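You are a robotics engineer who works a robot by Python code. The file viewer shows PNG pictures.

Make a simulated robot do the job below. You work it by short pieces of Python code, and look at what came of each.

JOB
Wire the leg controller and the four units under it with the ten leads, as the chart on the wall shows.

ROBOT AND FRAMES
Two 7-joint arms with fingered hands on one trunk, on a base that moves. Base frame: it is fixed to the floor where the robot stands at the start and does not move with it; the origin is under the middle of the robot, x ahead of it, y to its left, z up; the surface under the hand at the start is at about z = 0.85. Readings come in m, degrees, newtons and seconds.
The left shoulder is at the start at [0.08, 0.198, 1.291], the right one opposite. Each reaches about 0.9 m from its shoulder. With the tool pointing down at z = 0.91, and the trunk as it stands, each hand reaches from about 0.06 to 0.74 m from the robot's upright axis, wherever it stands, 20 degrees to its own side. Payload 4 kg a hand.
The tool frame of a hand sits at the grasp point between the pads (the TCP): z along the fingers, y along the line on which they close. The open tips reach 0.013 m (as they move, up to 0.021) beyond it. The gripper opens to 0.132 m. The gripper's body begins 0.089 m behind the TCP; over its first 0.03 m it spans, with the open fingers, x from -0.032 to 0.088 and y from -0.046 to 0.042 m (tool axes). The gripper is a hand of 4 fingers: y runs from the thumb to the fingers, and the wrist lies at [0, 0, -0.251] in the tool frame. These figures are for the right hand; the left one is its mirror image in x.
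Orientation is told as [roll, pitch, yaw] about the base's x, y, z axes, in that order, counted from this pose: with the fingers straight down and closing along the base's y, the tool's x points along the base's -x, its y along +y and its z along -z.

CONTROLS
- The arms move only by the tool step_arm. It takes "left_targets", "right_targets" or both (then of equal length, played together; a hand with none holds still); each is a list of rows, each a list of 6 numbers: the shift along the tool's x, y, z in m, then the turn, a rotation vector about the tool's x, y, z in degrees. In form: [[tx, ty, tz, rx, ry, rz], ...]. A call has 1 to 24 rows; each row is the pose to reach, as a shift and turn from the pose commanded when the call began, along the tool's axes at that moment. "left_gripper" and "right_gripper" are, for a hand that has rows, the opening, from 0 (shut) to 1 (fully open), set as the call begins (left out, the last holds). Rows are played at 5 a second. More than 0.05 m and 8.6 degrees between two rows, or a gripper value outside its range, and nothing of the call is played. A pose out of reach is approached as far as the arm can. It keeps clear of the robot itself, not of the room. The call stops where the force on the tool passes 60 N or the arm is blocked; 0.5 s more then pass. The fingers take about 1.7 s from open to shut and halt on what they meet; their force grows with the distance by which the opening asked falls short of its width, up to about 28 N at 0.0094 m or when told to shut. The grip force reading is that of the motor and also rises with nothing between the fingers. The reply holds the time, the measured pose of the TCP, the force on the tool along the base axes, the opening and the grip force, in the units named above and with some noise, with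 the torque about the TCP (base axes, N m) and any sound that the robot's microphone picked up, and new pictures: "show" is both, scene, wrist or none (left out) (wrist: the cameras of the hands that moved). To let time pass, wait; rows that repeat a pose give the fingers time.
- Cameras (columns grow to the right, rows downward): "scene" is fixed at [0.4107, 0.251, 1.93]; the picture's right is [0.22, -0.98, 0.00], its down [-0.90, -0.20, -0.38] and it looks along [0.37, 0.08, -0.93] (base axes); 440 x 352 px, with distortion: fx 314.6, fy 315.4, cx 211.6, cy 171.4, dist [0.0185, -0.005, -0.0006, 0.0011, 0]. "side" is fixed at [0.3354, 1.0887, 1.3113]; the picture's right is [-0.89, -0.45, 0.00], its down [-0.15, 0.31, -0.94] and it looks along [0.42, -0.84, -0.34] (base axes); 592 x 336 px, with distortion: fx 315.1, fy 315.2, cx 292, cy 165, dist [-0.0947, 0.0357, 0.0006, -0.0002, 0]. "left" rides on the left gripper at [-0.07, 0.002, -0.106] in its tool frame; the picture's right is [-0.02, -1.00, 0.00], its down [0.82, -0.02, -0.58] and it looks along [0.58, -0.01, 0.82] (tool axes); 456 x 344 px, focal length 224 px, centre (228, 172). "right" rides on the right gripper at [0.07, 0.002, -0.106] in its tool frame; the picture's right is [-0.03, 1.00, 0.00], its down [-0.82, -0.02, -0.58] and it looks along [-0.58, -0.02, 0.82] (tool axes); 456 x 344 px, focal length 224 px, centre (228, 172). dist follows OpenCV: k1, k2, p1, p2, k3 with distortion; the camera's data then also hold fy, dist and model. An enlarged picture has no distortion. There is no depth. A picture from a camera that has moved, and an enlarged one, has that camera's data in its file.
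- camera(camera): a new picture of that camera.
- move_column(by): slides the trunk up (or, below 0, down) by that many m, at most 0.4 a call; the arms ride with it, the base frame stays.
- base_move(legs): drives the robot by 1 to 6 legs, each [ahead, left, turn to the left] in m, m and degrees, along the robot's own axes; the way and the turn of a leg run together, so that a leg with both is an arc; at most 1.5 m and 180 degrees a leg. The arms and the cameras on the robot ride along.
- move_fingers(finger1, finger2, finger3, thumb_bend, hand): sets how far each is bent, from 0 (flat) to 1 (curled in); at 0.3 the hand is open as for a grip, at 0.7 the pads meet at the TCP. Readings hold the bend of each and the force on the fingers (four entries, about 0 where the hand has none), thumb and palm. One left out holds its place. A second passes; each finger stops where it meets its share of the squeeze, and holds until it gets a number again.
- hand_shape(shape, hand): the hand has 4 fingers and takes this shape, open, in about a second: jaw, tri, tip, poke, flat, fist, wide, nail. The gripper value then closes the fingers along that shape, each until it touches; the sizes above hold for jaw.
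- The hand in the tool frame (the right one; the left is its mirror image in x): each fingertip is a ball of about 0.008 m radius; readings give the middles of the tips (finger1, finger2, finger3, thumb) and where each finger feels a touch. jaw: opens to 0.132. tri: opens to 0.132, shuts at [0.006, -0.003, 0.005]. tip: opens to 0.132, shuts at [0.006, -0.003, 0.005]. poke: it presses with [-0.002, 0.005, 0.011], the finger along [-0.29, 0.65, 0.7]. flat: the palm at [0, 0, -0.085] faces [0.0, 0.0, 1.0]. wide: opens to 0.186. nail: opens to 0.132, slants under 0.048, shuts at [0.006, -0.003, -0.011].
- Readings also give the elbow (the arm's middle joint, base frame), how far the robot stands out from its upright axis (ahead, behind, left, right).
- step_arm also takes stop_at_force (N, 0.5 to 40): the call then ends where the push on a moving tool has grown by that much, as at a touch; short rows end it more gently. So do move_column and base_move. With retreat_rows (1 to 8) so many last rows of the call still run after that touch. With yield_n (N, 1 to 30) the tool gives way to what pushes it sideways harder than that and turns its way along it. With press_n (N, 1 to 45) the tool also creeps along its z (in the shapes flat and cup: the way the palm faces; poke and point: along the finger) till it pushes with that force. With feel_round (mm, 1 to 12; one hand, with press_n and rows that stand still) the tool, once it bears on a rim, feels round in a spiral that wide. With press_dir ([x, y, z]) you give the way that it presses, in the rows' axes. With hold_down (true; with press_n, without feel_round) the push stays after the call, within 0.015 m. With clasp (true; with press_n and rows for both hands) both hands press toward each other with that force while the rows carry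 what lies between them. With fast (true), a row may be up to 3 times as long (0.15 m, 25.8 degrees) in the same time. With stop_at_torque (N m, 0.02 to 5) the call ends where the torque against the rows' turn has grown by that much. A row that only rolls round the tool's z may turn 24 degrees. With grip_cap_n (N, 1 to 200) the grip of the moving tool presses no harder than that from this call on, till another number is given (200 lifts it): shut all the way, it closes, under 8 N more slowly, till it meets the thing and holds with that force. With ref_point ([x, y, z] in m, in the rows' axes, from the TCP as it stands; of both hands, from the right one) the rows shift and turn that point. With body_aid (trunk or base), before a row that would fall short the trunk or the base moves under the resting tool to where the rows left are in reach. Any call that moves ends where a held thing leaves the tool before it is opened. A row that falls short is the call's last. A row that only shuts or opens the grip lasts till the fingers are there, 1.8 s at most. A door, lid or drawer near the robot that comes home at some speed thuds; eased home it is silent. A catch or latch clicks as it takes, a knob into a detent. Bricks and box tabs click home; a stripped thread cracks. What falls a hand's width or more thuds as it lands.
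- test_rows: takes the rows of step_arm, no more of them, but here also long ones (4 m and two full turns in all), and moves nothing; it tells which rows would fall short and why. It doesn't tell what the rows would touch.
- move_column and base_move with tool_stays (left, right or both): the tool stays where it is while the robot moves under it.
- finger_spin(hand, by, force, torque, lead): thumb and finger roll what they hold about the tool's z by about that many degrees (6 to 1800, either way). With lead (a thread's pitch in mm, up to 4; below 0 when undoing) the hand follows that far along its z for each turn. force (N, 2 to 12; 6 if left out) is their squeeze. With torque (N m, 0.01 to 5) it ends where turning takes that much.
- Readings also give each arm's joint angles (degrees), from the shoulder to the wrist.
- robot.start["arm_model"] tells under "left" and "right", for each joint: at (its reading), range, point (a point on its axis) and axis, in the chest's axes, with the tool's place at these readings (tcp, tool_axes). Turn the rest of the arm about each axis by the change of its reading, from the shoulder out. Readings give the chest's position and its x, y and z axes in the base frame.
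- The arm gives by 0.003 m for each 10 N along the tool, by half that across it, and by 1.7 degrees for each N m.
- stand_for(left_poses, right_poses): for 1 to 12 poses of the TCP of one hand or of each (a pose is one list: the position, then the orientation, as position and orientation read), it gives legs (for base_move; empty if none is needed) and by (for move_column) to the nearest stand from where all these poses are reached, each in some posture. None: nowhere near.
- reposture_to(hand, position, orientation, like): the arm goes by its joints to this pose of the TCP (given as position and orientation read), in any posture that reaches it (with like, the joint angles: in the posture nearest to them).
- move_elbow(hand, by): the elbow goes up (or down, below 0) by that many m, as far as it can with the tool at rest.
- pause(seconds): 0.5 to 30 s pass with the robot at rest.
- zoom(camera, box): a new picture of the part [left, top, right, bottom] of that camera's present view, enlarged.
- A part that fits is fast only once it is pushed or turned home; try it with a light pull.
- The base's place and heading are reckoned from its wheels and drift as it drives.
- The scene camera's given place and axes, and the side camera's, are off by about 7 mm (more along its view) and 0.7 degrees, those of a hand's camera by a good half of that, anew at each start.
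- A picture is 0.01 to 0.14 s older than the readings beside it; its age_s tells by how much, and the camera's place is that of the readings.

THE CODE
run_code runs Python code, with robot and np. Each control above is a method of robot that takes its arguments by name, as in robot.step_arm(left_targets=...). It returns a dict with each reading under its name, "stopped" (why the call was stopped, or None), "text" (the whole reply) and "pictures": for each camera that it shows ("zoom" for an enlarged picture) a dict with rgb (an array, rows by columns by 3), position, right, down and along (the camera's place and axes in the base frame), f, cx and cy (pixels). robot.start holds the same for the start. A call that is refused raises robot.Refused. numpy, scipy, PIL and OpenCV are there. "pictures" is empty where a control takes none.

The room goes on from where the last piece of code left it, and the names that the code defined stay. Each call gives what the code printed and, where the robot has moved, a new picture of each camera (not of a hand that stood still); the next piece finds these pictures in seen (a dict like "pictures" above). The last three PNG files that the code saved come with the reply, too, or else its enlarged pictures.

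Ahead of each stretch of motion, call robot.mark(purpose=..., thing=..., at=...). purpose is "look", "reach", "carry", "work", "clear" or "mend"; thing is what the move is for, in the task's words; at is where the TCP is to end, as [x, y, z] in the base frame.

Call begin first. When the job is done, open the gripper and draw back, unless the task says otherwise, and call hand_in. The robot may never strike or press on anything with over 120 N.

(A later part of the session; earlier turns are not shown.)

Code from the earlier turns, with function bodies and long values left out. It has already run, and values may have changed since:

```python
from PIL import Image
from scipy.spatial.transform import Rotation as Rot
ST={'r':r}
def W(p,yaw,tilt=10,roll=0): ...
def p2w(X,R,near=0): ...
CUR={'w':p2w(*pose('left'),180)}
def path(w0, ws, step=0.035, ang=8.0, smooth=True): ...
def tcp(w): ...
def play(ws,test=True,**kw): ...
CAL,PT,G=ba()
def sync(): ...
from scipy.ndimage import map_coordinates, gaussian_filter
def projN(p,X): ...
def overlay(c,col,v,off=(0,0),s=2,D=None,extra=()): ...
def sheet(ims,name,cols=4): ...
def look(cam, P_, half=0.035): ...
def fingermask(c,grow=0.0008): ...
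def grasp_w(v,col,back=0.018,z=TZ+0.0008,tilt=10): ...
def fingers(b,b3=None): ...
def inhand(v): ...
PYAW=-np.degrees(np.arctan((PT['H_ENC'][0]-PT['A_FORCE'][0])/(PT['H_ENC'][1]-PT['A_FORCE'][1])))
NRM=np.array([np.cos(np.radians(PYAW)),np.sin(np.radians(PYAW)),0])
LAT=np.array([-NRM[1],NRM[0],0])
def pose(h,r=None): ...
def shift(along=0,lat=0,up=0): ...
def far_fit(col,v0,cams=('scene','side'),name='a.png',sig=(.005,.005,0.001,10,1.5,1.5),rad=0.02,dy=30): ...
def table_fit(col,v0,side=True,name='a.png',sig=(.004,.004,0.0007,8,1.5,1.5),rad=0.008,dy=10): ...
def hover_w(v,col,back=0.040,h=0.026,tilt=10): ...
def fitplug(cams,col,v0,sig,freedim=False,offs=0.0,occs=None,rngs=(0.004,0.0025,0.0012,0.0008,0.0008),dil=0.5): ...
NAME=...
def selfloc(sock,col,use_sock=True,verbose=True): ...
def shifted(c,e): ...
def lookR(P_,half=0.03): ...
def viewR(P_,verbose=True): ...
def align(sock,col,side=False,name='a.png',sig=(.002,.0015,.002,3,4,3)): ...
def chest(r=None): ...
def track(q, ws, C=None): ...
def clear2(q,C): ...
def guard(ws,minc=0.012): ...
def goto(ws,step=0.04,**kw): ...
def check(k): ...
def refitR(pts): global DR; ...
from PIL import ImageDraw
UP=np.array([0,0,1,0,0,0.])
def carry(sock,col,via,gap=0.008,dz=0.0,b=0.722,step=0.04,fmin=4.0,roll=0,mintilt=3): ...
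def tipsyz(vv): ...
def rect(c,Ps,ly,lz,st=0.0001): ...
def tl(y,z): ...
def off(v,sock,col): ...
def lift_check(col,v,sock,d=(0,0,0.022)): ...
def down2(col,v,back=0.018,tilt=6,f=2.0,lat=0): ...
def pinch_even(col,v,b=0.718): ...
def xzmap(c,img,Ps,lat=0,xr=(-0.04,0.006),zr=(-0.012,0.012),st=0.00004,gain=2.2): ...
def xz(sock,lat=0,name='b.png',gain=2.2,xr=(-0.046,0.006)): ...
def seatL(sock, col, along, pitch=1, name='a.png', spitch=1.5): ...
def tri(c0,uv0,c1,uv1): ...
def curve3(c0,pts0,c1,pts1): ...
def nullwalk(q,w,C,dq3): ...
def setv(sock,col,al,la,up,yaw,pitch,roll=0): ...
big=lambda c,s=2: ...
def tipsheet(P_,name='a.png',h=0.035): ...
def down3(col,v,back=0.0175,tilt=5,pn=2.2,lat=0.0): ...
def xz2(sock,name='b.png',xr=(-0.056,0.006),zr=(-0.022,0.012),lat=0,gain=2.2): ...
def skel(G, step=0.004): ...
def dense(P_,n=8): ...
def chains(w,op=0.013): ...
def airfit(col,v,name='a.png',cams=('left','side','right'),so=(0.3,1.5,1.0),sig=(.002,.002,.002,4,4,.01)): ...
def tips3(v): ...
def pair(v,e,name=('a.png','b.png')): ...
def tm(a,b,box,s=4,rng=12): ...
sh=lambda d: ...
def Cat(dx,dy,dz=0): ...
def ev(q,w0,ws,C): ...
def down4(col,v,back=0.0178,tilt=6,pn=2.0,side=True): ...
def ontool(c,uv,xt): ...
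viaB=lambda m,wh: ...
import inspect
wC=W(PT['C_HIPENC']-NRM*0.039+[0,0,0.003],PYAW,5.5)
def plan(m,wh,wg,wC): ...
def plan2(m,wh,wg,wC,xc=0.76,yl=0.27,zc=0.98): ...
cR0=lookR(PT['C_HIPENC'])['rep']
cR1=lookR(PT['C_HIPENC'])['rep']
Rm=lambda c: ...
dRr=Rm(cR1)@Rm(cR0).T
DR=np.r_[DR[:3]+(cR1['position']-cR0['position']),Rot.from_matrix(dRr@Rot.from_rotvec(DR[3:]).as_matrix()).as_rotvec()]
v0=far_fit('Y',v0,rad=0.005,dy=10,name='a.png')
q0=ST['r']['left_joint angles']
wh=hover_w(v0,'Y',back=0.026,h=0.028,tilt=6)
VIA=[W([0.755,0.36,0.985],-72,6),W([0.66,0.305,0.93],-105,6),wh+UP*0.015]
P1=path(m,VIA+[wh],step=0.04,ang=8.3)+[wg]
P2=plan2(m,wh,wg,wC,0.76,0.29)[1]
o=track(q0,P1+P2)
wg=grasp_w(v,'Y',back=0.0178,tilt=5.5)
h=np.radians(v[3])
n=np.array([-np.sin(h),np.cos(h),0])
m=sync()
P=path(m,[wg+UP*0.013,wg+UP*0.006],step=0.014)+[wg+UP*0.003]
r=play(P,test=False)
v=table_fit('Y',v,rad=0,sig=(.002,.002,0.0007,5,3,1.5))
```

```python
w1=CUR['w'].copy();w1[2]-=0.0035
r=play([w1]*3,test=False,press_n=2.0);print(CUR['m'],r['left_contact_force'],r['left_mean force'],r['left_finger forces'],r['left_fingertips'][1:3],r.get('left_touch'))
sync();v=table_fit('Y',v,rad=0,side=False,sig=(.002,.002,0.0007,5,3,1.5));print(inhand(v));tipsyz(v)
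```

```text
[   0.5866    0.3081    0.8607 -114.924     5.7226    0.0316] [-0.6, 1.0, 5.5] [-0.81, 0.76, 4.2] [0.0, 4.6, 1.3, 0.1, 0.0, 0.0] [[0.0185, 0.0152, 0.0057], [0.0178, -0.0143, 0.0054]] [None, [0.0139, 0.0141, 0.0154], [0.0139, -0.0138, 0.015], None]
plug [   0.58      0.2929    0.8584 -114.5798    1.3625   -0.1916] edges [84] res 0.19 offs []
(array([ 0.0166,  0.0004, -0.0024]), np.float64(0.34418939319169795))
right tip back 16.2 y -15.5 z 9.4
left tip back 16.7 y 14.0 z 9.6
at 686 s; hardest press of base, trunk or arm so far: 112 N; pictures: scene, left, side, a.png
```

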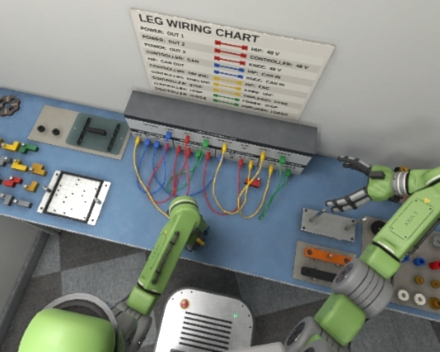

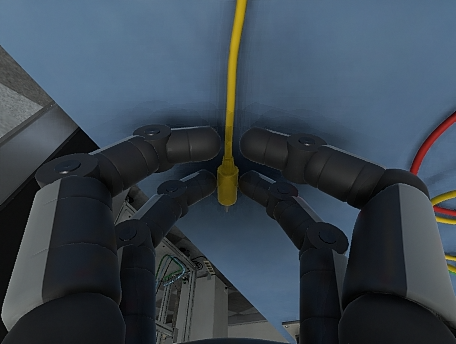

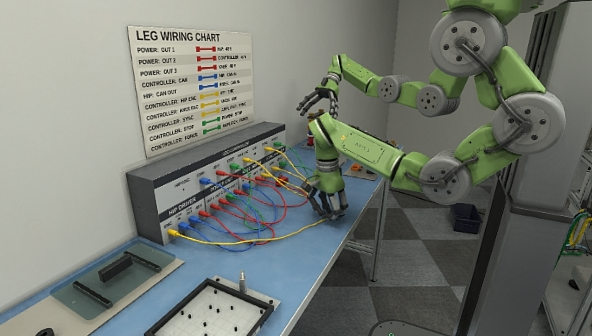

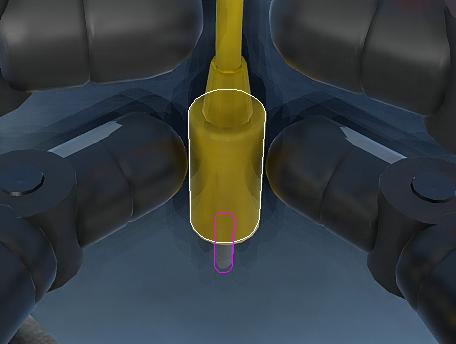

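```python
m=sync();w1=m.copy();w1[2]+=0.0008;w1[:3]-=n*0.0004
r=play([w1],test=False);print(CUR['m'],r['left_contact_force'],r['left_finger forces'],r['left_fingertips'][1:3],r.get('left_touch'))
ff=r['left_finger forces']
if 0.4<ff[1]+ff[2]<3.2:
    v,ok=pinch_even('Y',v,0.72);print(ok,v)
```

```text
STOPPED stopped in row 1 (left hand): the held thing left the tool; the commanded pose is now the measured one
[   0.5856    0.3088    0.8587 -114.8795    5.6161    0.0624] [-0.7, 0.3, -0.8] [0.0, 0.0, 0.0, 0.0, 0.0, 0.0] [[0.0176, 0.015, 0.0051], [0.018, -0.0151, 0.0052]] None
at 687 s; hardest press of base, trunk or arm so far: 112 N; pictures: scene, side
```

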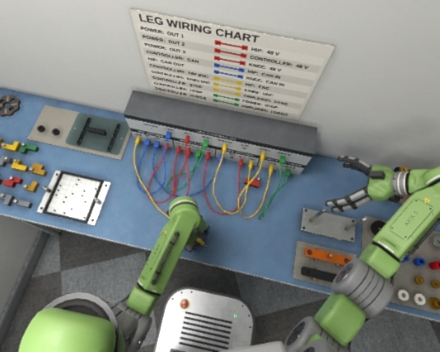

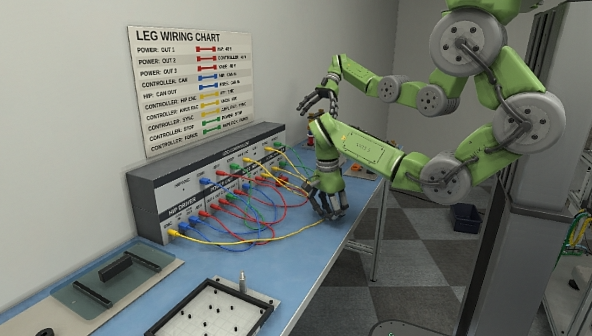

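```python
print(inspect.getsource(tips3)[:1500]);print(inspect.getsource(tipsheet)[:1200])
ps=[robot.camera(camera='left') for _ in range(4)];print([p.get('left_position') for p in ps])
sync();v=table_fit('Y',v,rad=0,side=False,sig=(.002,.002,0.0007,5,3,1.5));print(inhand(v));tipsyz(v)
c=lookR(v[:3],0.03);Image.fromarray(np.clip(c['rgb']*1.5,0,255).astype(np.uint8)).rotate(180).resize((912,688),Image.LANCZOS).save('b.png')
```

```text
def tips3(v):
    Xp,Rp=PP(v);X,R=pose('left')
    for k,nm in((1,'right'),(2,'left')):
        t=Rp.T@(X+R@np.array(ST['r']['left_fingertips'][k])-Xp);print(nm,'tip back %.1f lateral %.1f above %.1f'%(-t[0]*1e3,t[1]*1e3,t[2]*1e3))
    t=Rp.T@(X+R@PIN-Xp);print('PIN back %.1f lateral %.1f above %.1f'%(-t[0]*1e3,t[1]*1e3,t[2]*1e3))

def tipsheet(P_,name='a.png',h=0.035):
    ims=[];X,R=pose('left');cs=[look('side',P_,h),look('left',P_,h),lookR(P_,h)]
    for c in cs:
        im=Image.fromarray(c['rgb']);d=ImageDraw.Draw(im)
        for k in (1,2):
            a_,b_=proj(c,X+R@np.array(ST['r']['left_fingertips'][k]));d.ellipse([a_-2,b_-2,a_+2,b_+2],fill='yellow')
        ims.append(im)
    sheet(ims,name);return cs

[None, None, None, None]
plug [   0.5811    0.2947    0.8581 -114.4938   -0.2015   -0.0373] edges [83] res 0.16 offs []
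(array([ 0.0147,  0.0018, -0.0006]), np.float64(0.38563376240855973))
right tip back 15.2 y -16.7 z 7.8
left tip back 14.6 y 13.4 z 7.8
at 687 s; hardest press of base, trunk or arm so far: 112 N; pictures: a.png, b.png
```

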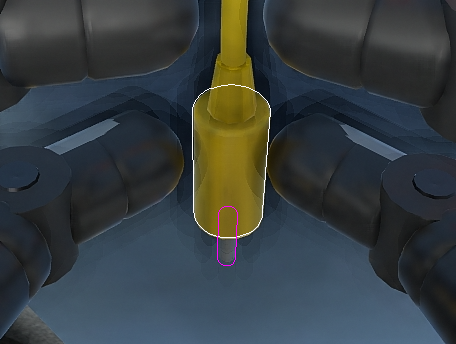

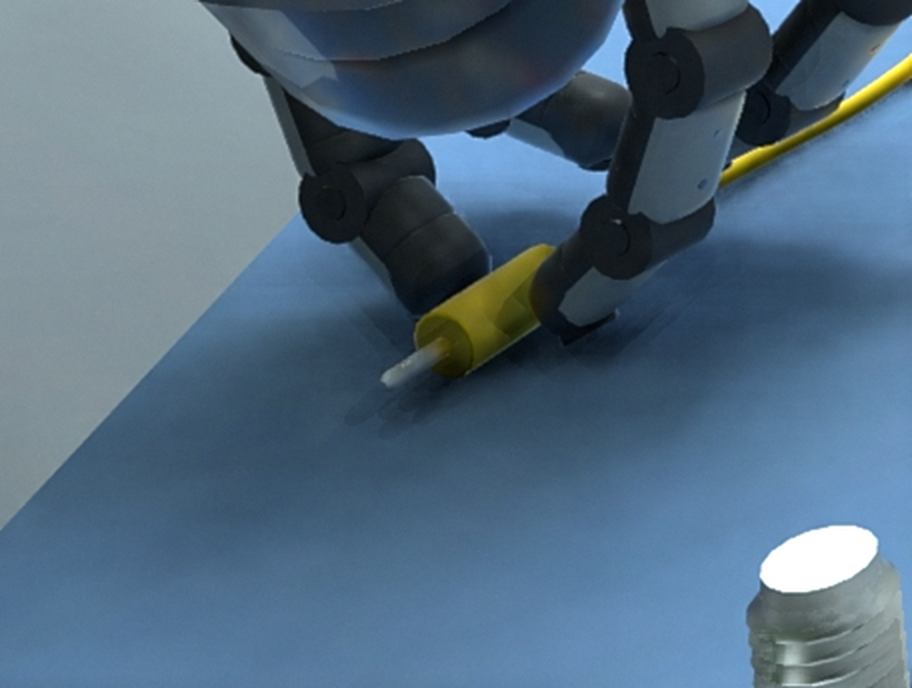

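```python
v[:3]=[0.580,0.2929,0.858];v[4]=1.2
v,ok=pinch_even('Y',v,0.72);print(ok,v,CUR['w'],p2w(*pose('left'),v[3]))
```

```text
pinch [0.0, 7.3, 7.1, 0.0, 0.0, 0.0] [[0.0174, 0.0115, 0.0062], [0.0175, -0.0103, 0.0053]] [0.0, 0.4, 2.4]
plug [   0.5802    0.2943    0.8578 -114.3638    0.8596    0.2347] edges [50, 0] res 0.16 offs [0. 0.]
inhand (array([ 0.0158, -0.    , -0.0025]), np.float64(0.44722647430907614))
[None, [0.0178, 0.0068, 0.0083], [0.0173, -0.0046, 0.0072], None]
True [   0.5802    0.2943    0.8578 -114.3638    0.8596    0.2347] [   0.5856    0.3088    0.8587 -114.8795    5.6161    0.0624] [   0.5868    0.3086    0.8603 -114.811     5.7064    0.1094]
at 688 s; hardest press of base, trunk or arm so far: 112 N; pictures: scene, side, b.png
```

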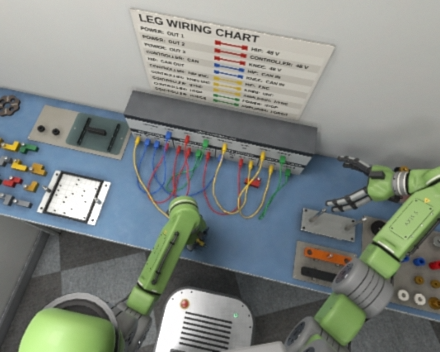

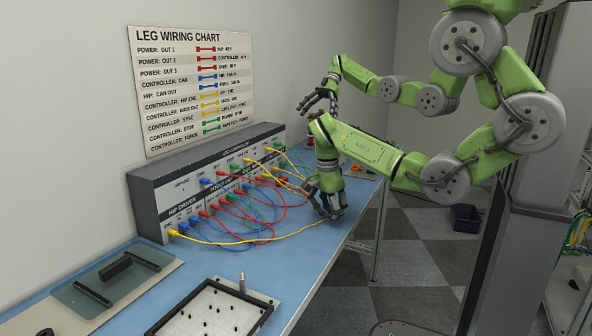

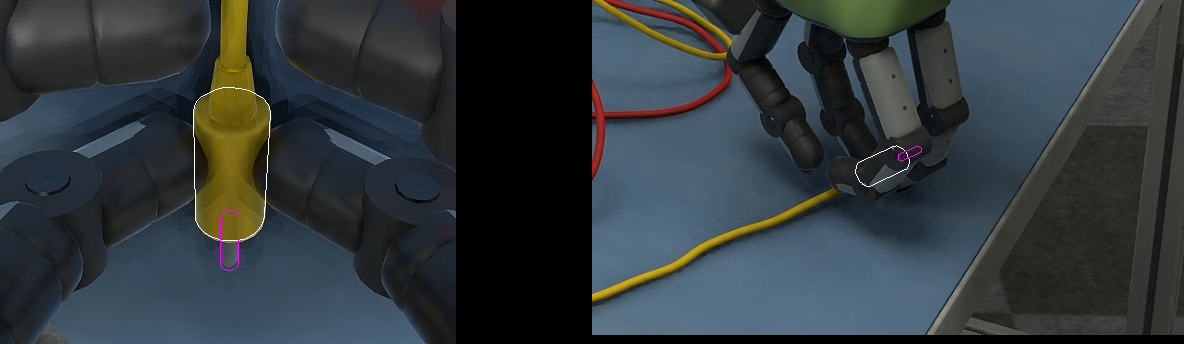

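```python
r=lift_check('Y',v,'C_HIPENC',(0.012,0.0,0.022))
if min(r['left_finger forces'][1:3])>3:
    IH=CUR['ih']
    def via(wt):
        return [W([0.665,0.31,0.92],-85,5.5),W([0.75,0.38,0.98],-45,5.5),W([0.775,0.50,0.988],-10,5.5),W([0.815,0.553,0.981],-2,5.5)]
    v=carry('C_HIPENC','Y',via,gap=0.009,step=0.033,fmin=0)
    xz('C_HIPENC',lat=0,xr=(-0.062,0.006))
```

```text
column room min 52 mm at row 2/2, end q [ -13.  -42.   76.   73.   58. -138. -139.] max err 0.0
lifted [-0.1, 0.3, -0.1] [6.3, 6.3] [[0.0174, 0.0115, 0.0062], [0.0175, -0.0103, 0.0053]] [None, [0.018, 0.0064, 0.008], [0.0184, -0.0051, 0.0087], None]
column room min 33 mm at row 8/17, end q [  14.   21.   63.   21.   44. -123.  -64.] max err 0.1
arrived [0.0, -0.1, -0.3] [0.0, 6.0, 5.7, 0.0, 0.1, 0.0] [[0.0174, 0.0115, 0.0062], [0.0175, -0.0103, 0.0053]] [None, [0.018, 0.006, 0.0079], [0.0183, -0.005, 0.0083], None] [ 0.8714  0.5528  0.9738 -1.3463  5.7073 -0.    ]
selfloc [-0.92, ('sock', np.float64(-0.82))] area 1.06 e mm [ 0.2  2.5 -1. ]
sleeve 0.9 mm -> pitch 1.2
angles [-0.7  1.2  0.2] moved in hand [ 2.3  0.4 -3. ] [ 0.4  1.1 -0. ] [36, 48] 0.27 offs [ 0.4  2.8  0.  -0. ] [ 0.27 -0.09]
TIP from socket mm: along -6.8 lateral -2.6 up -0.4
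at 694 s; hardest press of base, trunk or arm so far: 112 N; pictures: scene, left, side, a.png, b.png
```

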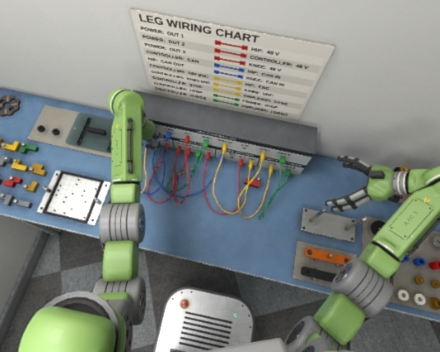

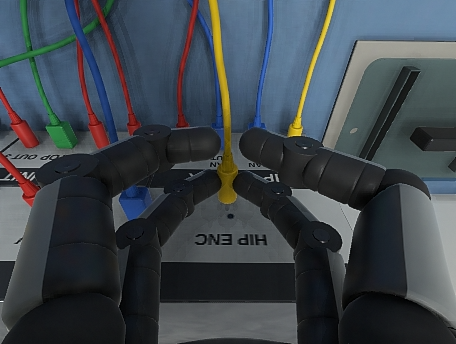

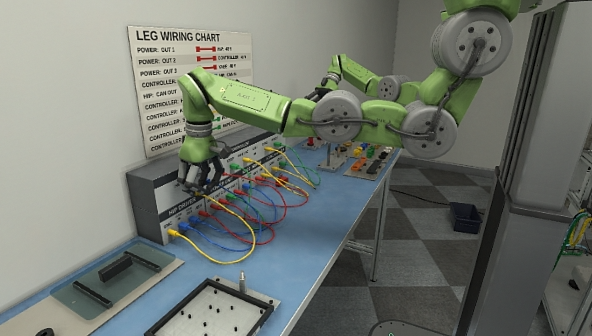

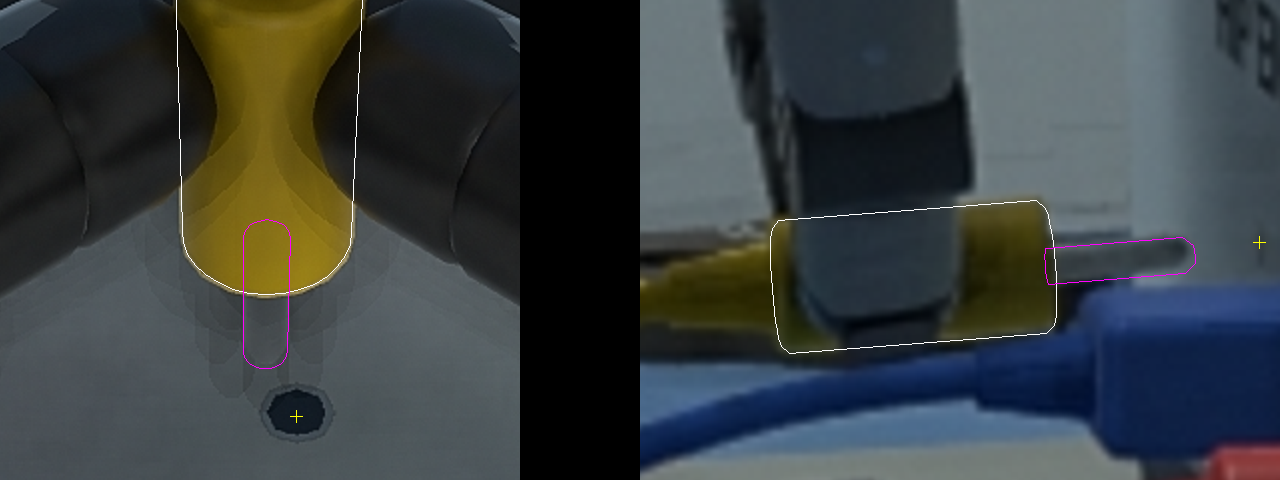

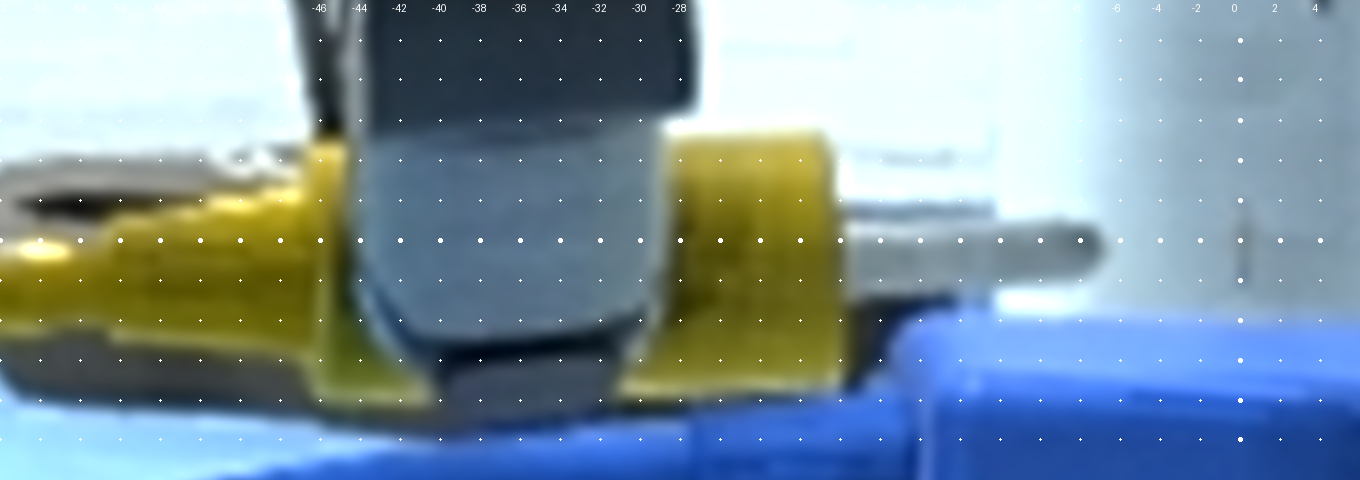

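```python
Ps=PT['C_HIPENC'];m=sync();s=shift(0.0043,0.0022,0.0001)
robot.mark(purpose='work',thing='plug into '+NAME['C_HIPENC'],at=tcp(m+s))
r=play([m+s*0.6,m+s],test=False,stop_at_force=3.5);print(r['left_contact_force'],r['left_finger forces'][1:3],((CUR['m']-m)[:3]*1e3).round(1))
v,S=align('C_HIPENC','Y')
xz('C_HIPENC',lat=0,xr=(-0.056,0.006))
```

```text
[-0.9, -0.3, 0.5] [6.2, 5.8] [4.7 1.9 0.3]
selfloc [0.34, ('sock', np.float64(0.48))] area 1.07 e mm [0.4 2.4 0.1]
sleeve 1.1 mm -> pitch 1.6
angles [-0.6  1.6  0.2] moved in hand [-0.1  0.1  0.2] [ 0.   0.5 -0. ] [43, 35] 0.34 offs [ 0.1  2.1  0.  -0. ] [ 0.39 -0.24]
TIP from socket mm: along -2.5 lateral -0.4 up -0.9
at 695 s; hardest press of base, trunk or arm so far: 112 N; pictures: scene, left, side, a.png, b.png
```

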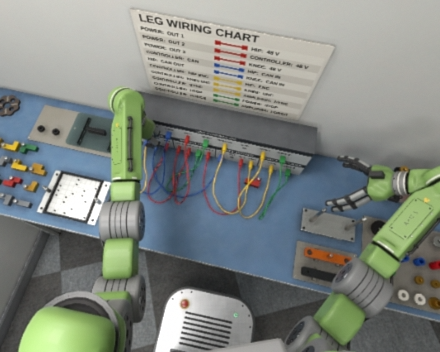

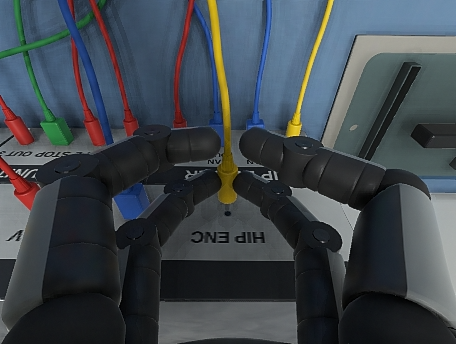

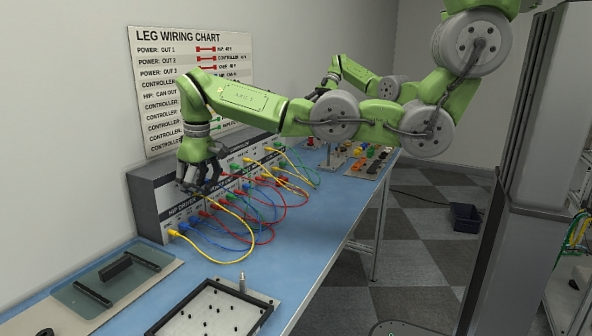

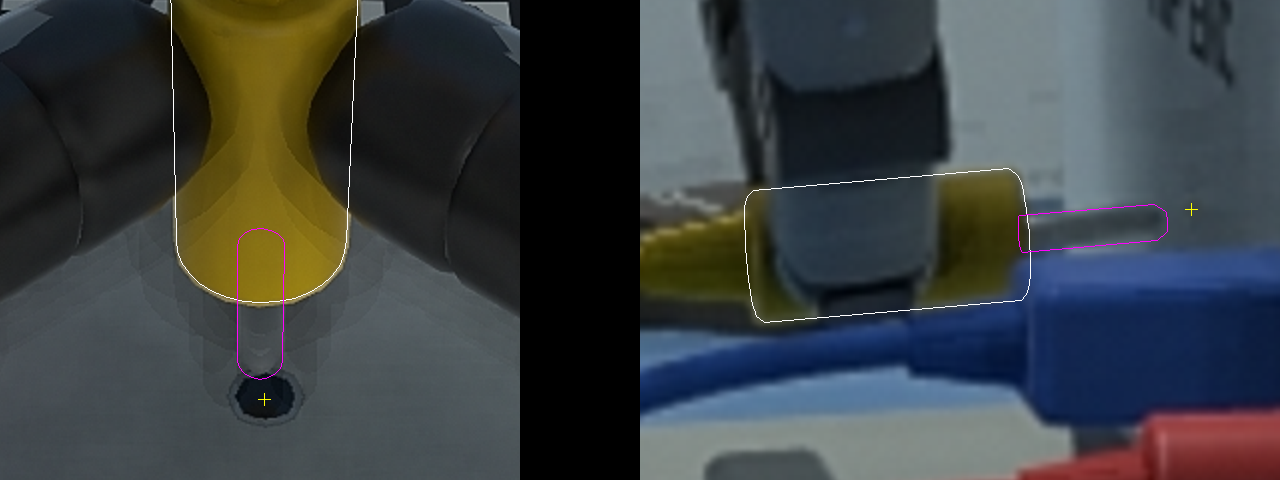

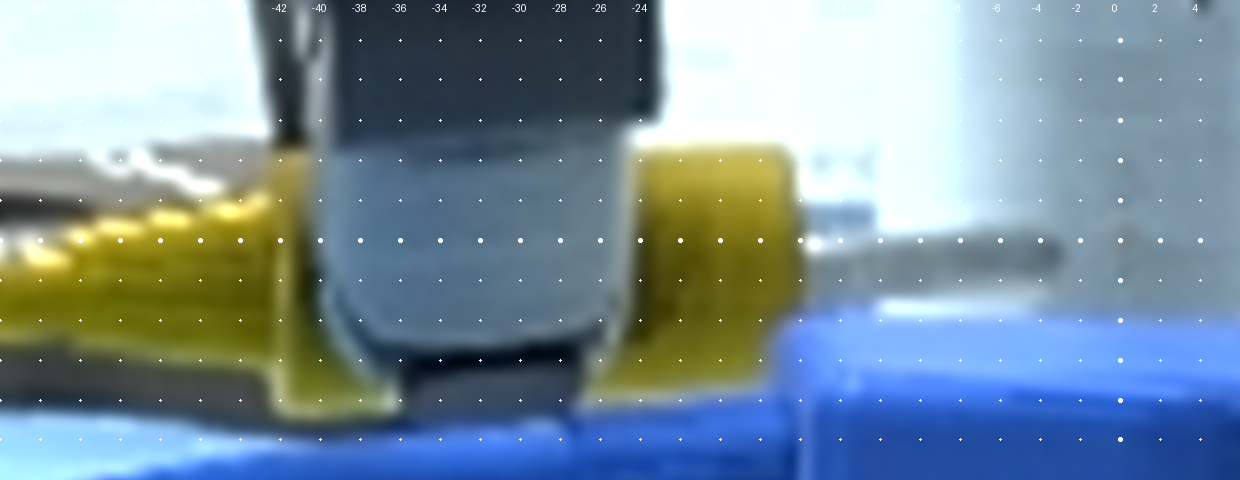

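```python
m=sync()
robot.mark(purpose='work',thing='plug into '+NAME['C_HIPENC'],at=tcp(m+shift(0.009,0.0002,0.0015)))
r=play([m+shift(d,0.0002,u) for d,u in ((0.0012,0.001),(0.0045,0.0013),(0.008,0.0017),(0.0112,0.002))],test=False,stop_at_force=4.5);print(r['left_contact_force'],r['left_finger forces'][1:3],((CUR['m']-m)[:3]*1e3).round(1),r.get('left_touch'))
c0=look('left',Ps-NRM*0.012,0.024);Image.fromarray(np.clip(c0['rgb']*1.6,0,255).astype(np.uint8)).resize((912,688),Image.LANCZOS).save('a.png')
xz('C_HIPENC',lat=0,xr=(-0.056,0.006))
```

```text
STOPPED stopped in row 4 (left hand): the held thing left the tool; the commanded pose is now the measured one
[-0.9, 0.1, 1.1] [0.1, 0.0] [12.5  0.1  2. ] None
at 696 s; hardest press of base, trunk or arm so far: 112 N; pictures: scene, left, side, a.png, b.png
```

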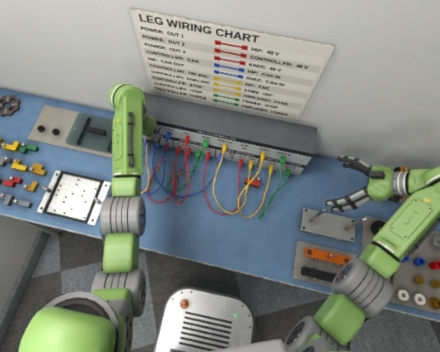

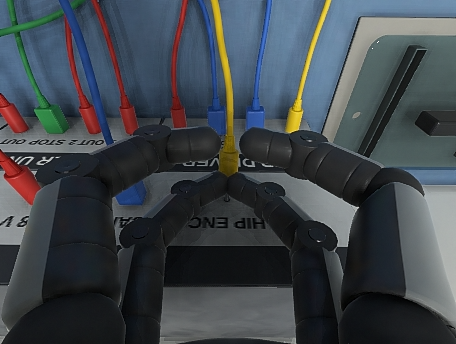

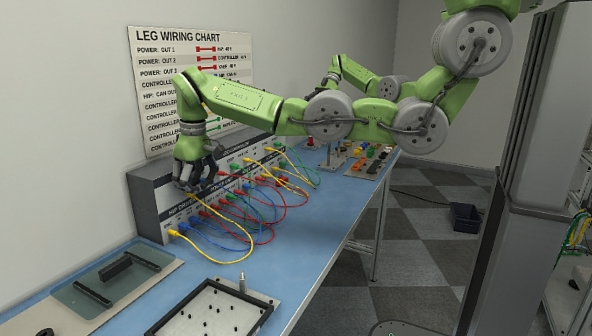

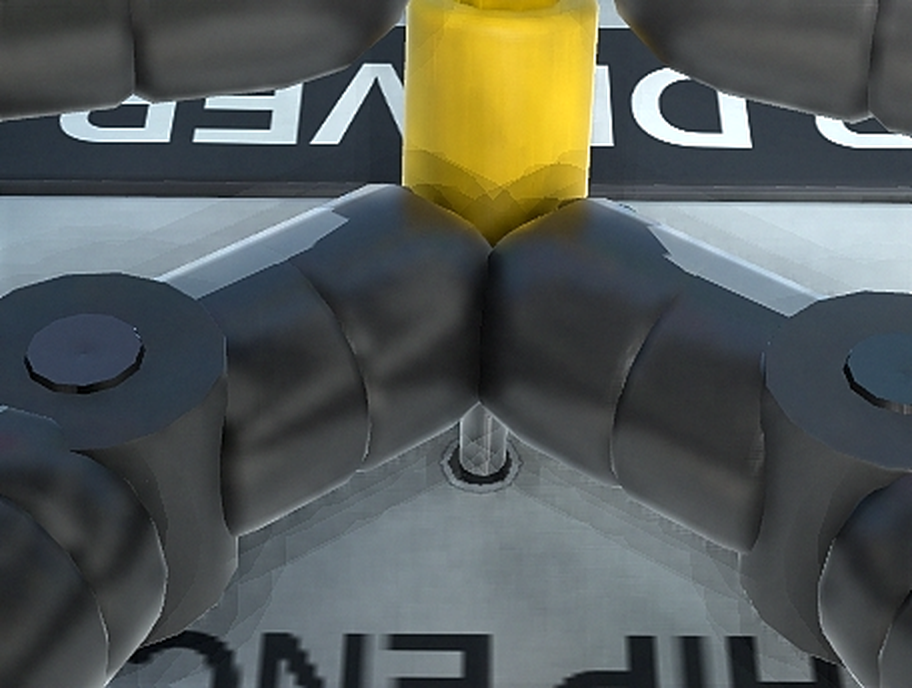

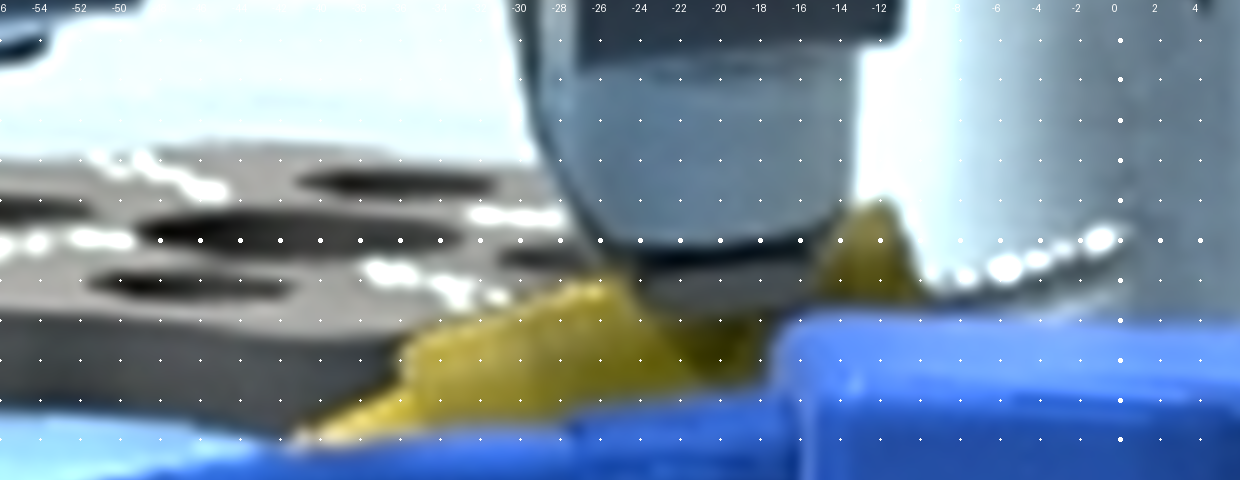

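```python
r=ST['r'];print(r['left_fingertips'],r['left_finger forces'],CUR['m'])
def xzw(sock,lat=0,name='b.png',gain=2.0,xr=(-0.07,0.006),zr=(-0.03,0.014),st=0.00006):
    Ps=PT[sock];c1=viewR(Ps,False);acc=np.mean([lookR(Ps)['rgb'].astype(float) for _ in range(4)],0)
    A,B=np.meshgrid(np.arange(*xr,st),np.arange(zr[1],zr[0],-st));G=Ps+A[...,None]*NRM+B[...,None]*np.array([0,0,1.])+LAT*lat;uv=projN(c1,G.reshape(-1,3))
    I=np.stack([map_coordinates(acc[...,k],[uv[:,1],uv[:,0]],order=3,mode='nearest').reshape(A.shape) for k in range(3)],-1);im=Image.fromarray(np.clip(I*gain,0,255).astype(np.uint8));d=ImageDraw.Draw(im)
    for gx in np.arange(np.ceil(xr[0]*500)/500,xr[1],0.002):
        for gz in np.arange(np.ceil(zr[0]*500)/500,zr[1],0.002):
            a,b=(gx-xr[0])/st,(zr[1]-gz)/st;k=2 if abs(gz)<1e-6 or abs(gx)<1e-6 else 1;d.ellipse([a-k,b-k,a+k,b+k],fill='white')
            if gx<xr[0]+0.0019: d.text((10,b-5),'%d'%round(gz*1e3),fill='red')
        d.text(((gx-xr[0])/st-8,2),'%d'%round(gx*1e3),fill='red')
    im.save(name)
xzw('C_HIPENC')
e=selfloc('C_HIPENC','Y',False,True);e[1]=0.0024
p=19;vv=np.r_[Ps-0.0102*(NRM*np.cos(np.radians(p))+np.array([0,0,np.sin(np.radians(p))]))-[0,0,0.0007],PYAW,p,0]
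c0=look('left',vv[:3]-NRM*0.016-[0,0,0.005],0.034);c1=viewR(Ps,False);c2=look('side',vv[:3]-NRM*0.016,0.03);cs=[shifted(c0,e),c1,c2]
x,ne,me=fitplug(cs,'Y',vv,np.array([.002,.002,.0015,4,5,.01]),False,[2.0,0.3,2.0],occs=[fingermask(c0),fingermask(shifted(c1,-e),0.0015),None],rngs=(0.003,0.0015,0.001,0.001))
print(x[:6],ne,me,(x[:3]-Ps)*1e3,x[9:].round(1))
sheet([overlay(cs[0],'Y',x[:6],x[9:11],s=2,extra=[(Ps,'yellow')]),overlay(cs[2],'Y',x[:6],x[13:15],s=2)],'a.png')
```

```text
[[-0.0182, 0.0126, -0.0106], [0.0177, 0.007, 0.0054], [0.0177, -0.0059, 0.004], [-0.0181, -0.012, -0.0109]] [0.1, 0.1, 0.0, 0.0, 0.0, 0.0] [ 0.8886  0.5542  0.9775 -1.4345  5.8238  0.1146]
selfloc [-0.08] area None e mm [-0.   0.  -0.1]
[ 0.9004  0.5522  0.9683 -2.5911 18.6565 -0.    ] [41, 25, 61] 0.15354290184857067 [-9.8511  0.1027 -3.0335] [-0.8  0.3  0.   0.  -1.1  1. ]
at 696 s; hardest press of base, trunk or arm so far: 112 N; pictures: b.png
```

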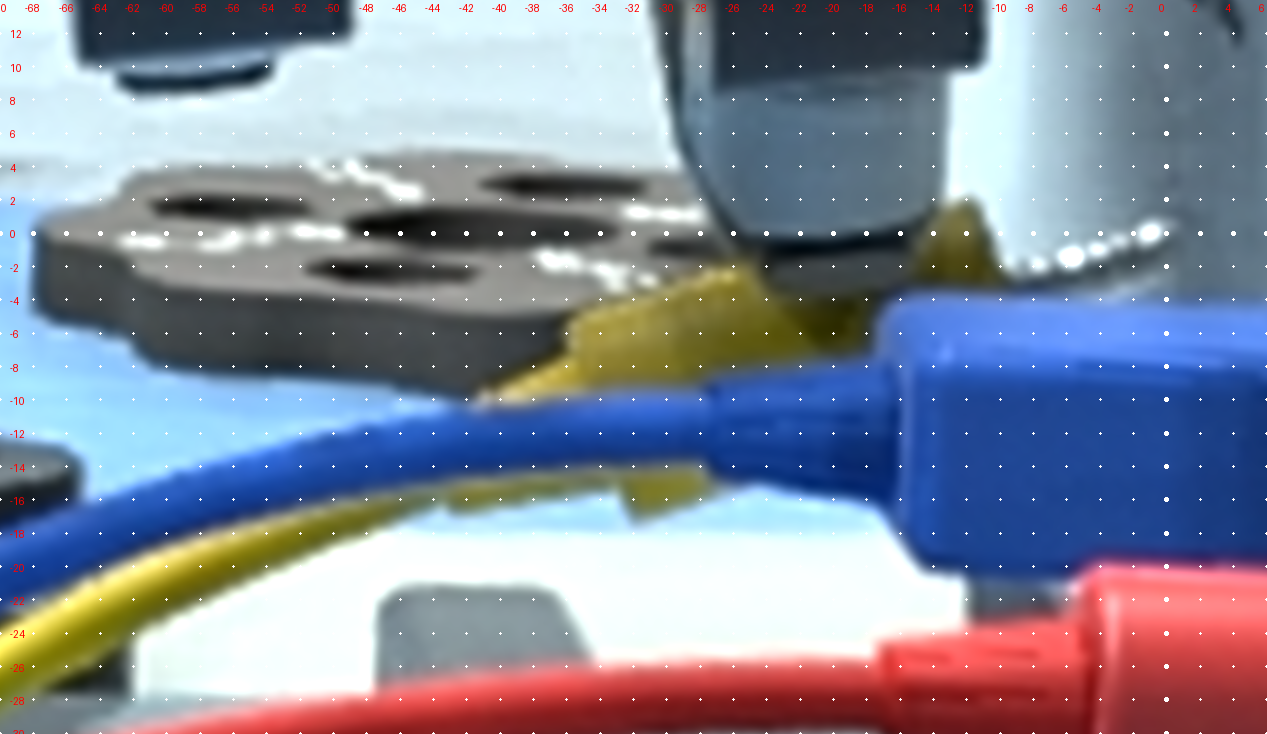

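```python
m=sync();wt=m.copy();wt[:3]=[Ps[0]-0.0402,0.5552,Ps[2]-0.0138];wt[3]=PYAW;wt[5]=0
robot.mark(purpose='mend',thing='yellow plug hanging in '+NAME['C_HIPENC'],at=tcp(wt))
r=fingers(0.64);print(r['left_finger forces'],r['left_fingertips'][1:3]);m=sync()
a=m+(wt-m)*np.array([0.6,0.8,0.35,0.6,0.6,0.6])
r=play([a,wt],test=False);print(r['left_contact_force'],r['left_finger forces'],r.get('left_touch'),((CUR['m']-wt)[:3]*1e3).round(1))
c0=look('left',Ps-NRM*0.03-[0,0,0.01],0.032);Image.fromarray(np.clip(c0['rgb']*1.6,0,255).astype(np.uint8)).resize((912,688),Image.LANCZOS).save('a.png')
xzw('C_HIPENC')
```

```text
[0.0, 0.0, 0.1, 0.0, 0.0, 0.0] [[0.0177, 0.0179, 0.0046], [0.0173, -0.0175, 0.0045]]
[-1.2, 0.7, -0.1] [0.0, 0.1, 0.0, 0.1, 0.0, 0.0] None [-2.   1.5  0.2]
at 699 s; hardest press of base, trunk or arm so far: 112 N; pictures: scene, left, side, a.png, b.png
```

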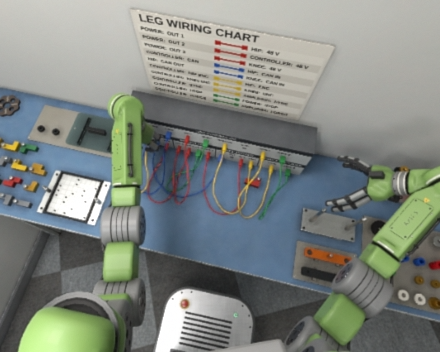

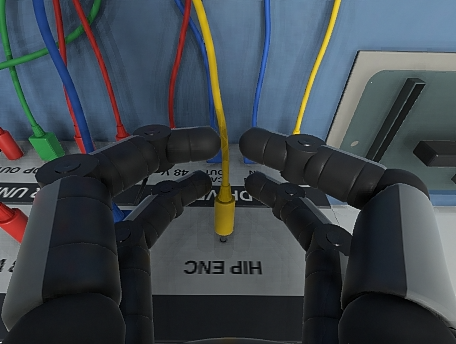

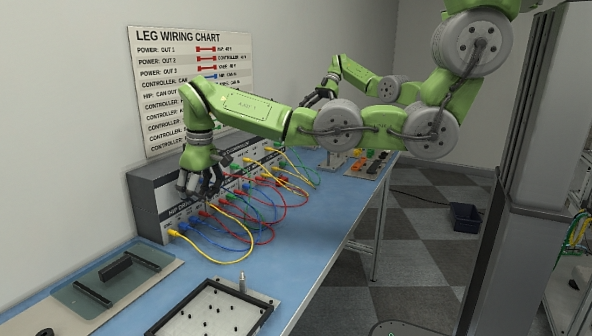

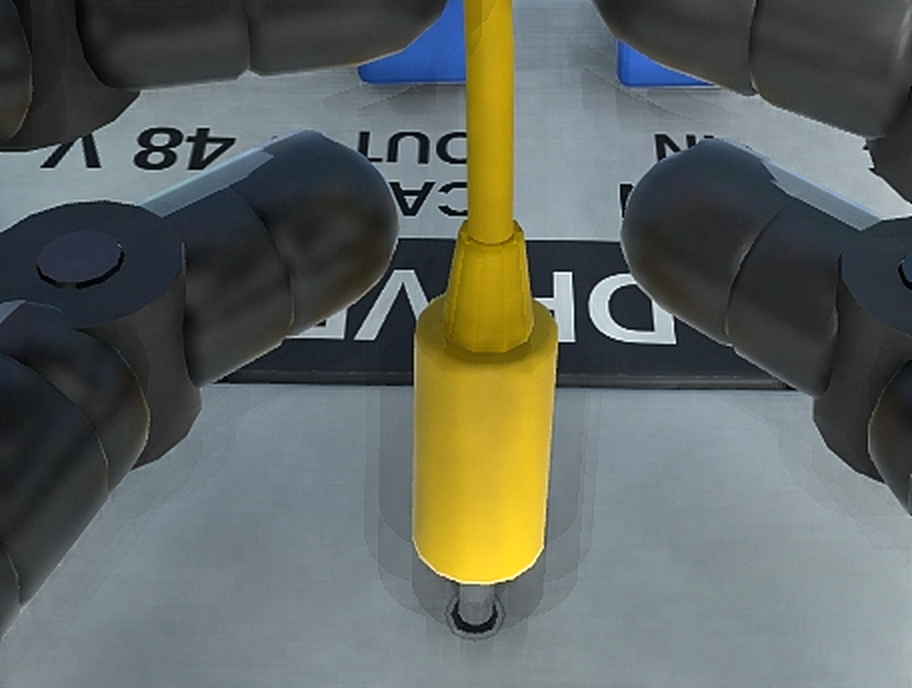

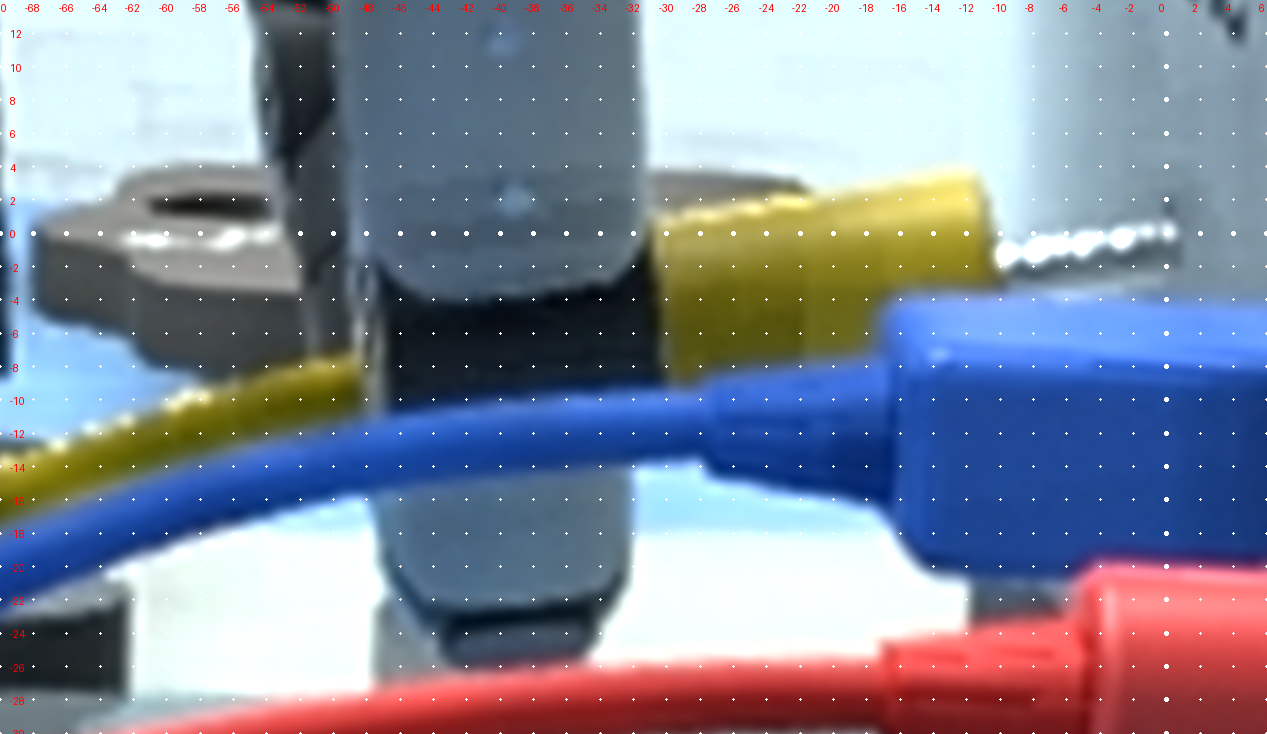

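```python
m=sync();s=shift(0.0004,-0.0014,0.0041)
robot.mark(purpose='mend',thing='yellow plug hanging in '+NAME['C_HIPENC'],at=tcp(m+s))
r=play([m+s],test=False);print(r['left_contact_force'],r['left_finger forces'],r.get('left_touch'),((CUR['m']-m)[:3]*1e3).round(1),(CUR['m'][:3]-Ps)*1e3)
c0=look('left',Ps-NRM*0.03-[0,0,0.006],0.032);Image.fromarray(np.clip(c0['rgb']*1.6,0,255).astype(np.uint8)).resize((912,688),Image.LANCZOS).save('a.png')
xzw('C_HIPENC')
```

```text
[-1.0, -0.5, 0.8] [0.0, 0.0, 0.1, 0.1, 0.0, 0.1] None [ 0.1 -1.2  4.8] [-42.0711   3.3685  -8.8013]
at 699 s; hardest press of base, trunk or arm so far: 112 N; pictures: scene, left, side, a.png, b.png
```

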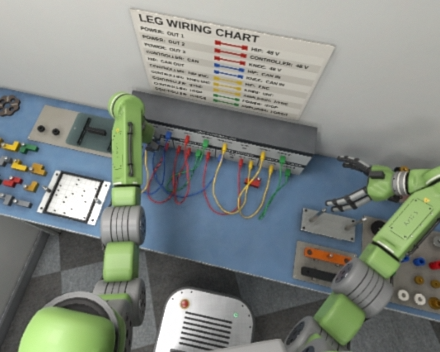

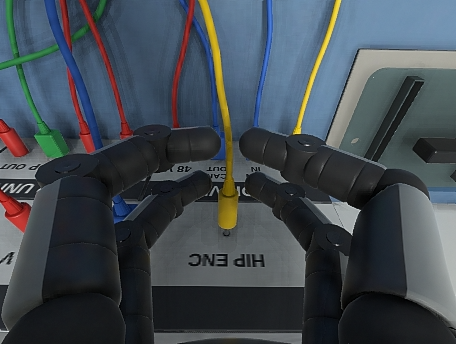

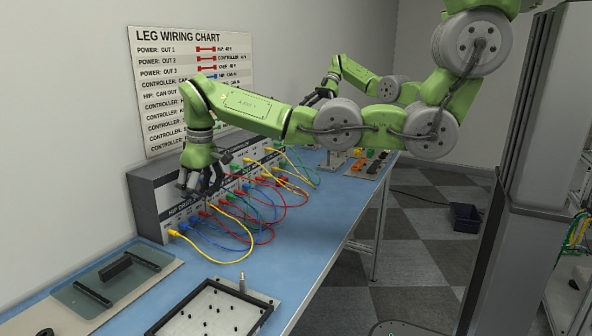

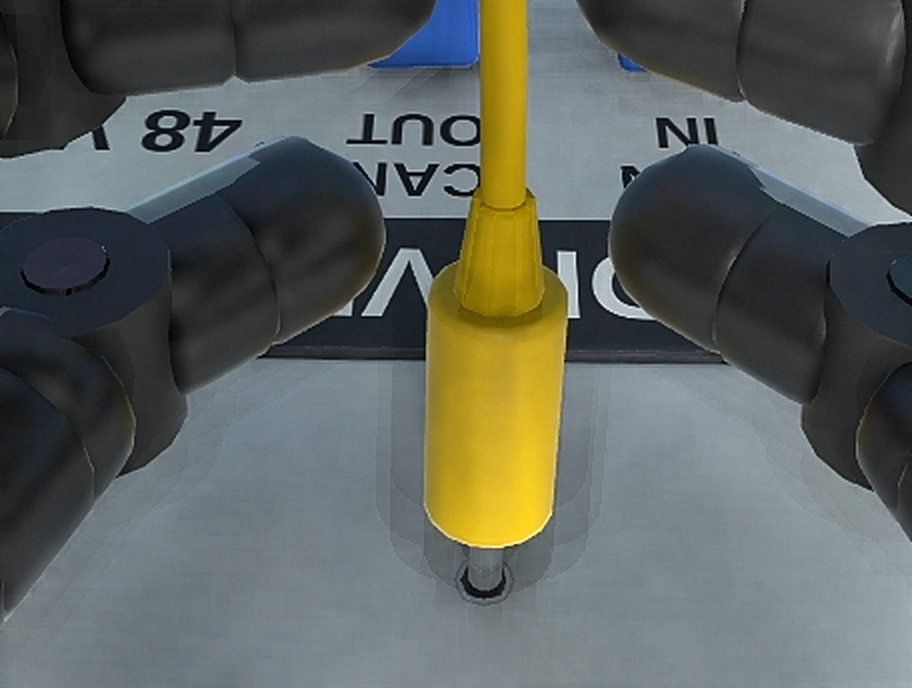

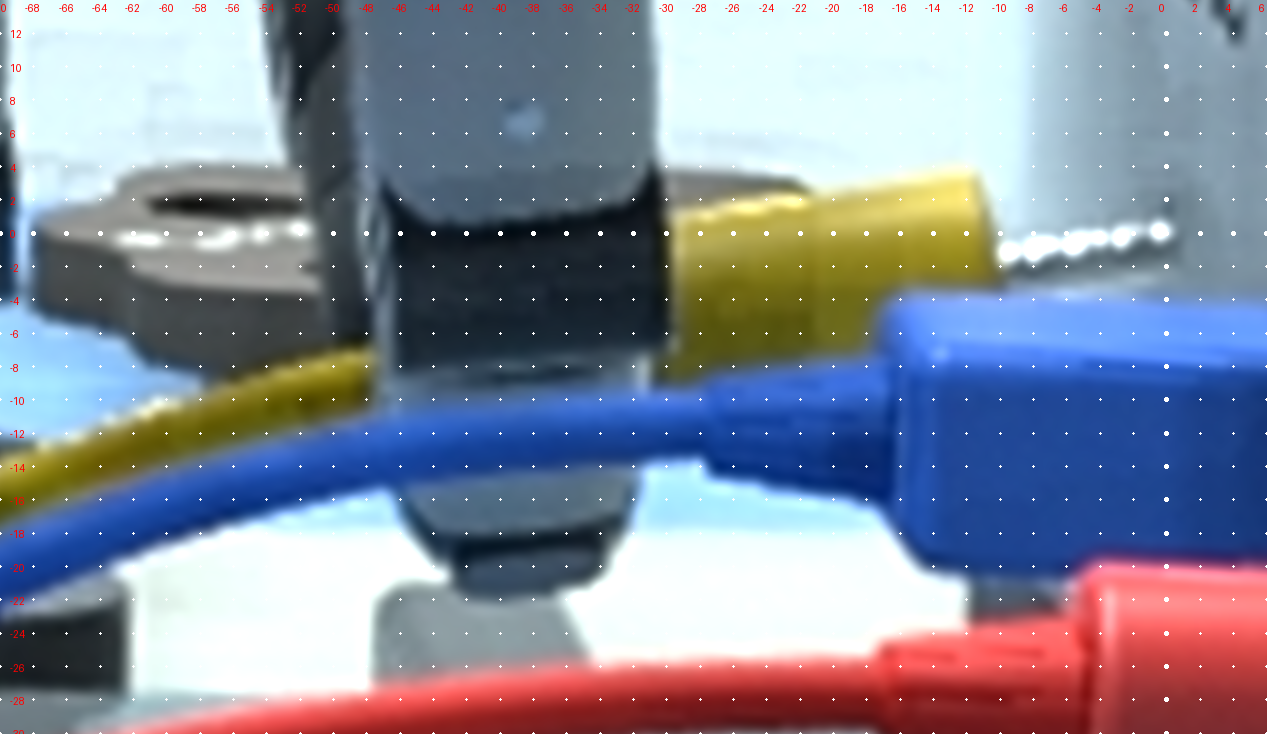

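```python
r=fingers(0.73);ft=r['left_fingertips'];print('sleeve',r['left_finger forces'],r['left_contact_force'],ft[1:3],r.get('left_touch'))
c0=look('left',Ps-NRM*0.03-[0,0,0.006],0.032);Image.fromarray(np.clip(c0['rgb']*1.6,0,255).astype(np.uint8)).resize((912,688),Image.LANCZOS).save('a.png')
xzw('C_HIPENC')
```

```text
sleeve [0.1, 8.5, 8.1, 0.0, 0.0, 0.0] [0.3, 0.6, 0.1] [[0.018, 0.0081, 0.0033], [0.0181, -0.0105, 0.0038]] [None, [0.0192, 0.0027, 0.0052], [0.0187, -0.0041, 0.0043], None]
at 700 s; hardest press of base, trunk or arm so far: 112 N; pictures: scene, side, a.png, b.png
```

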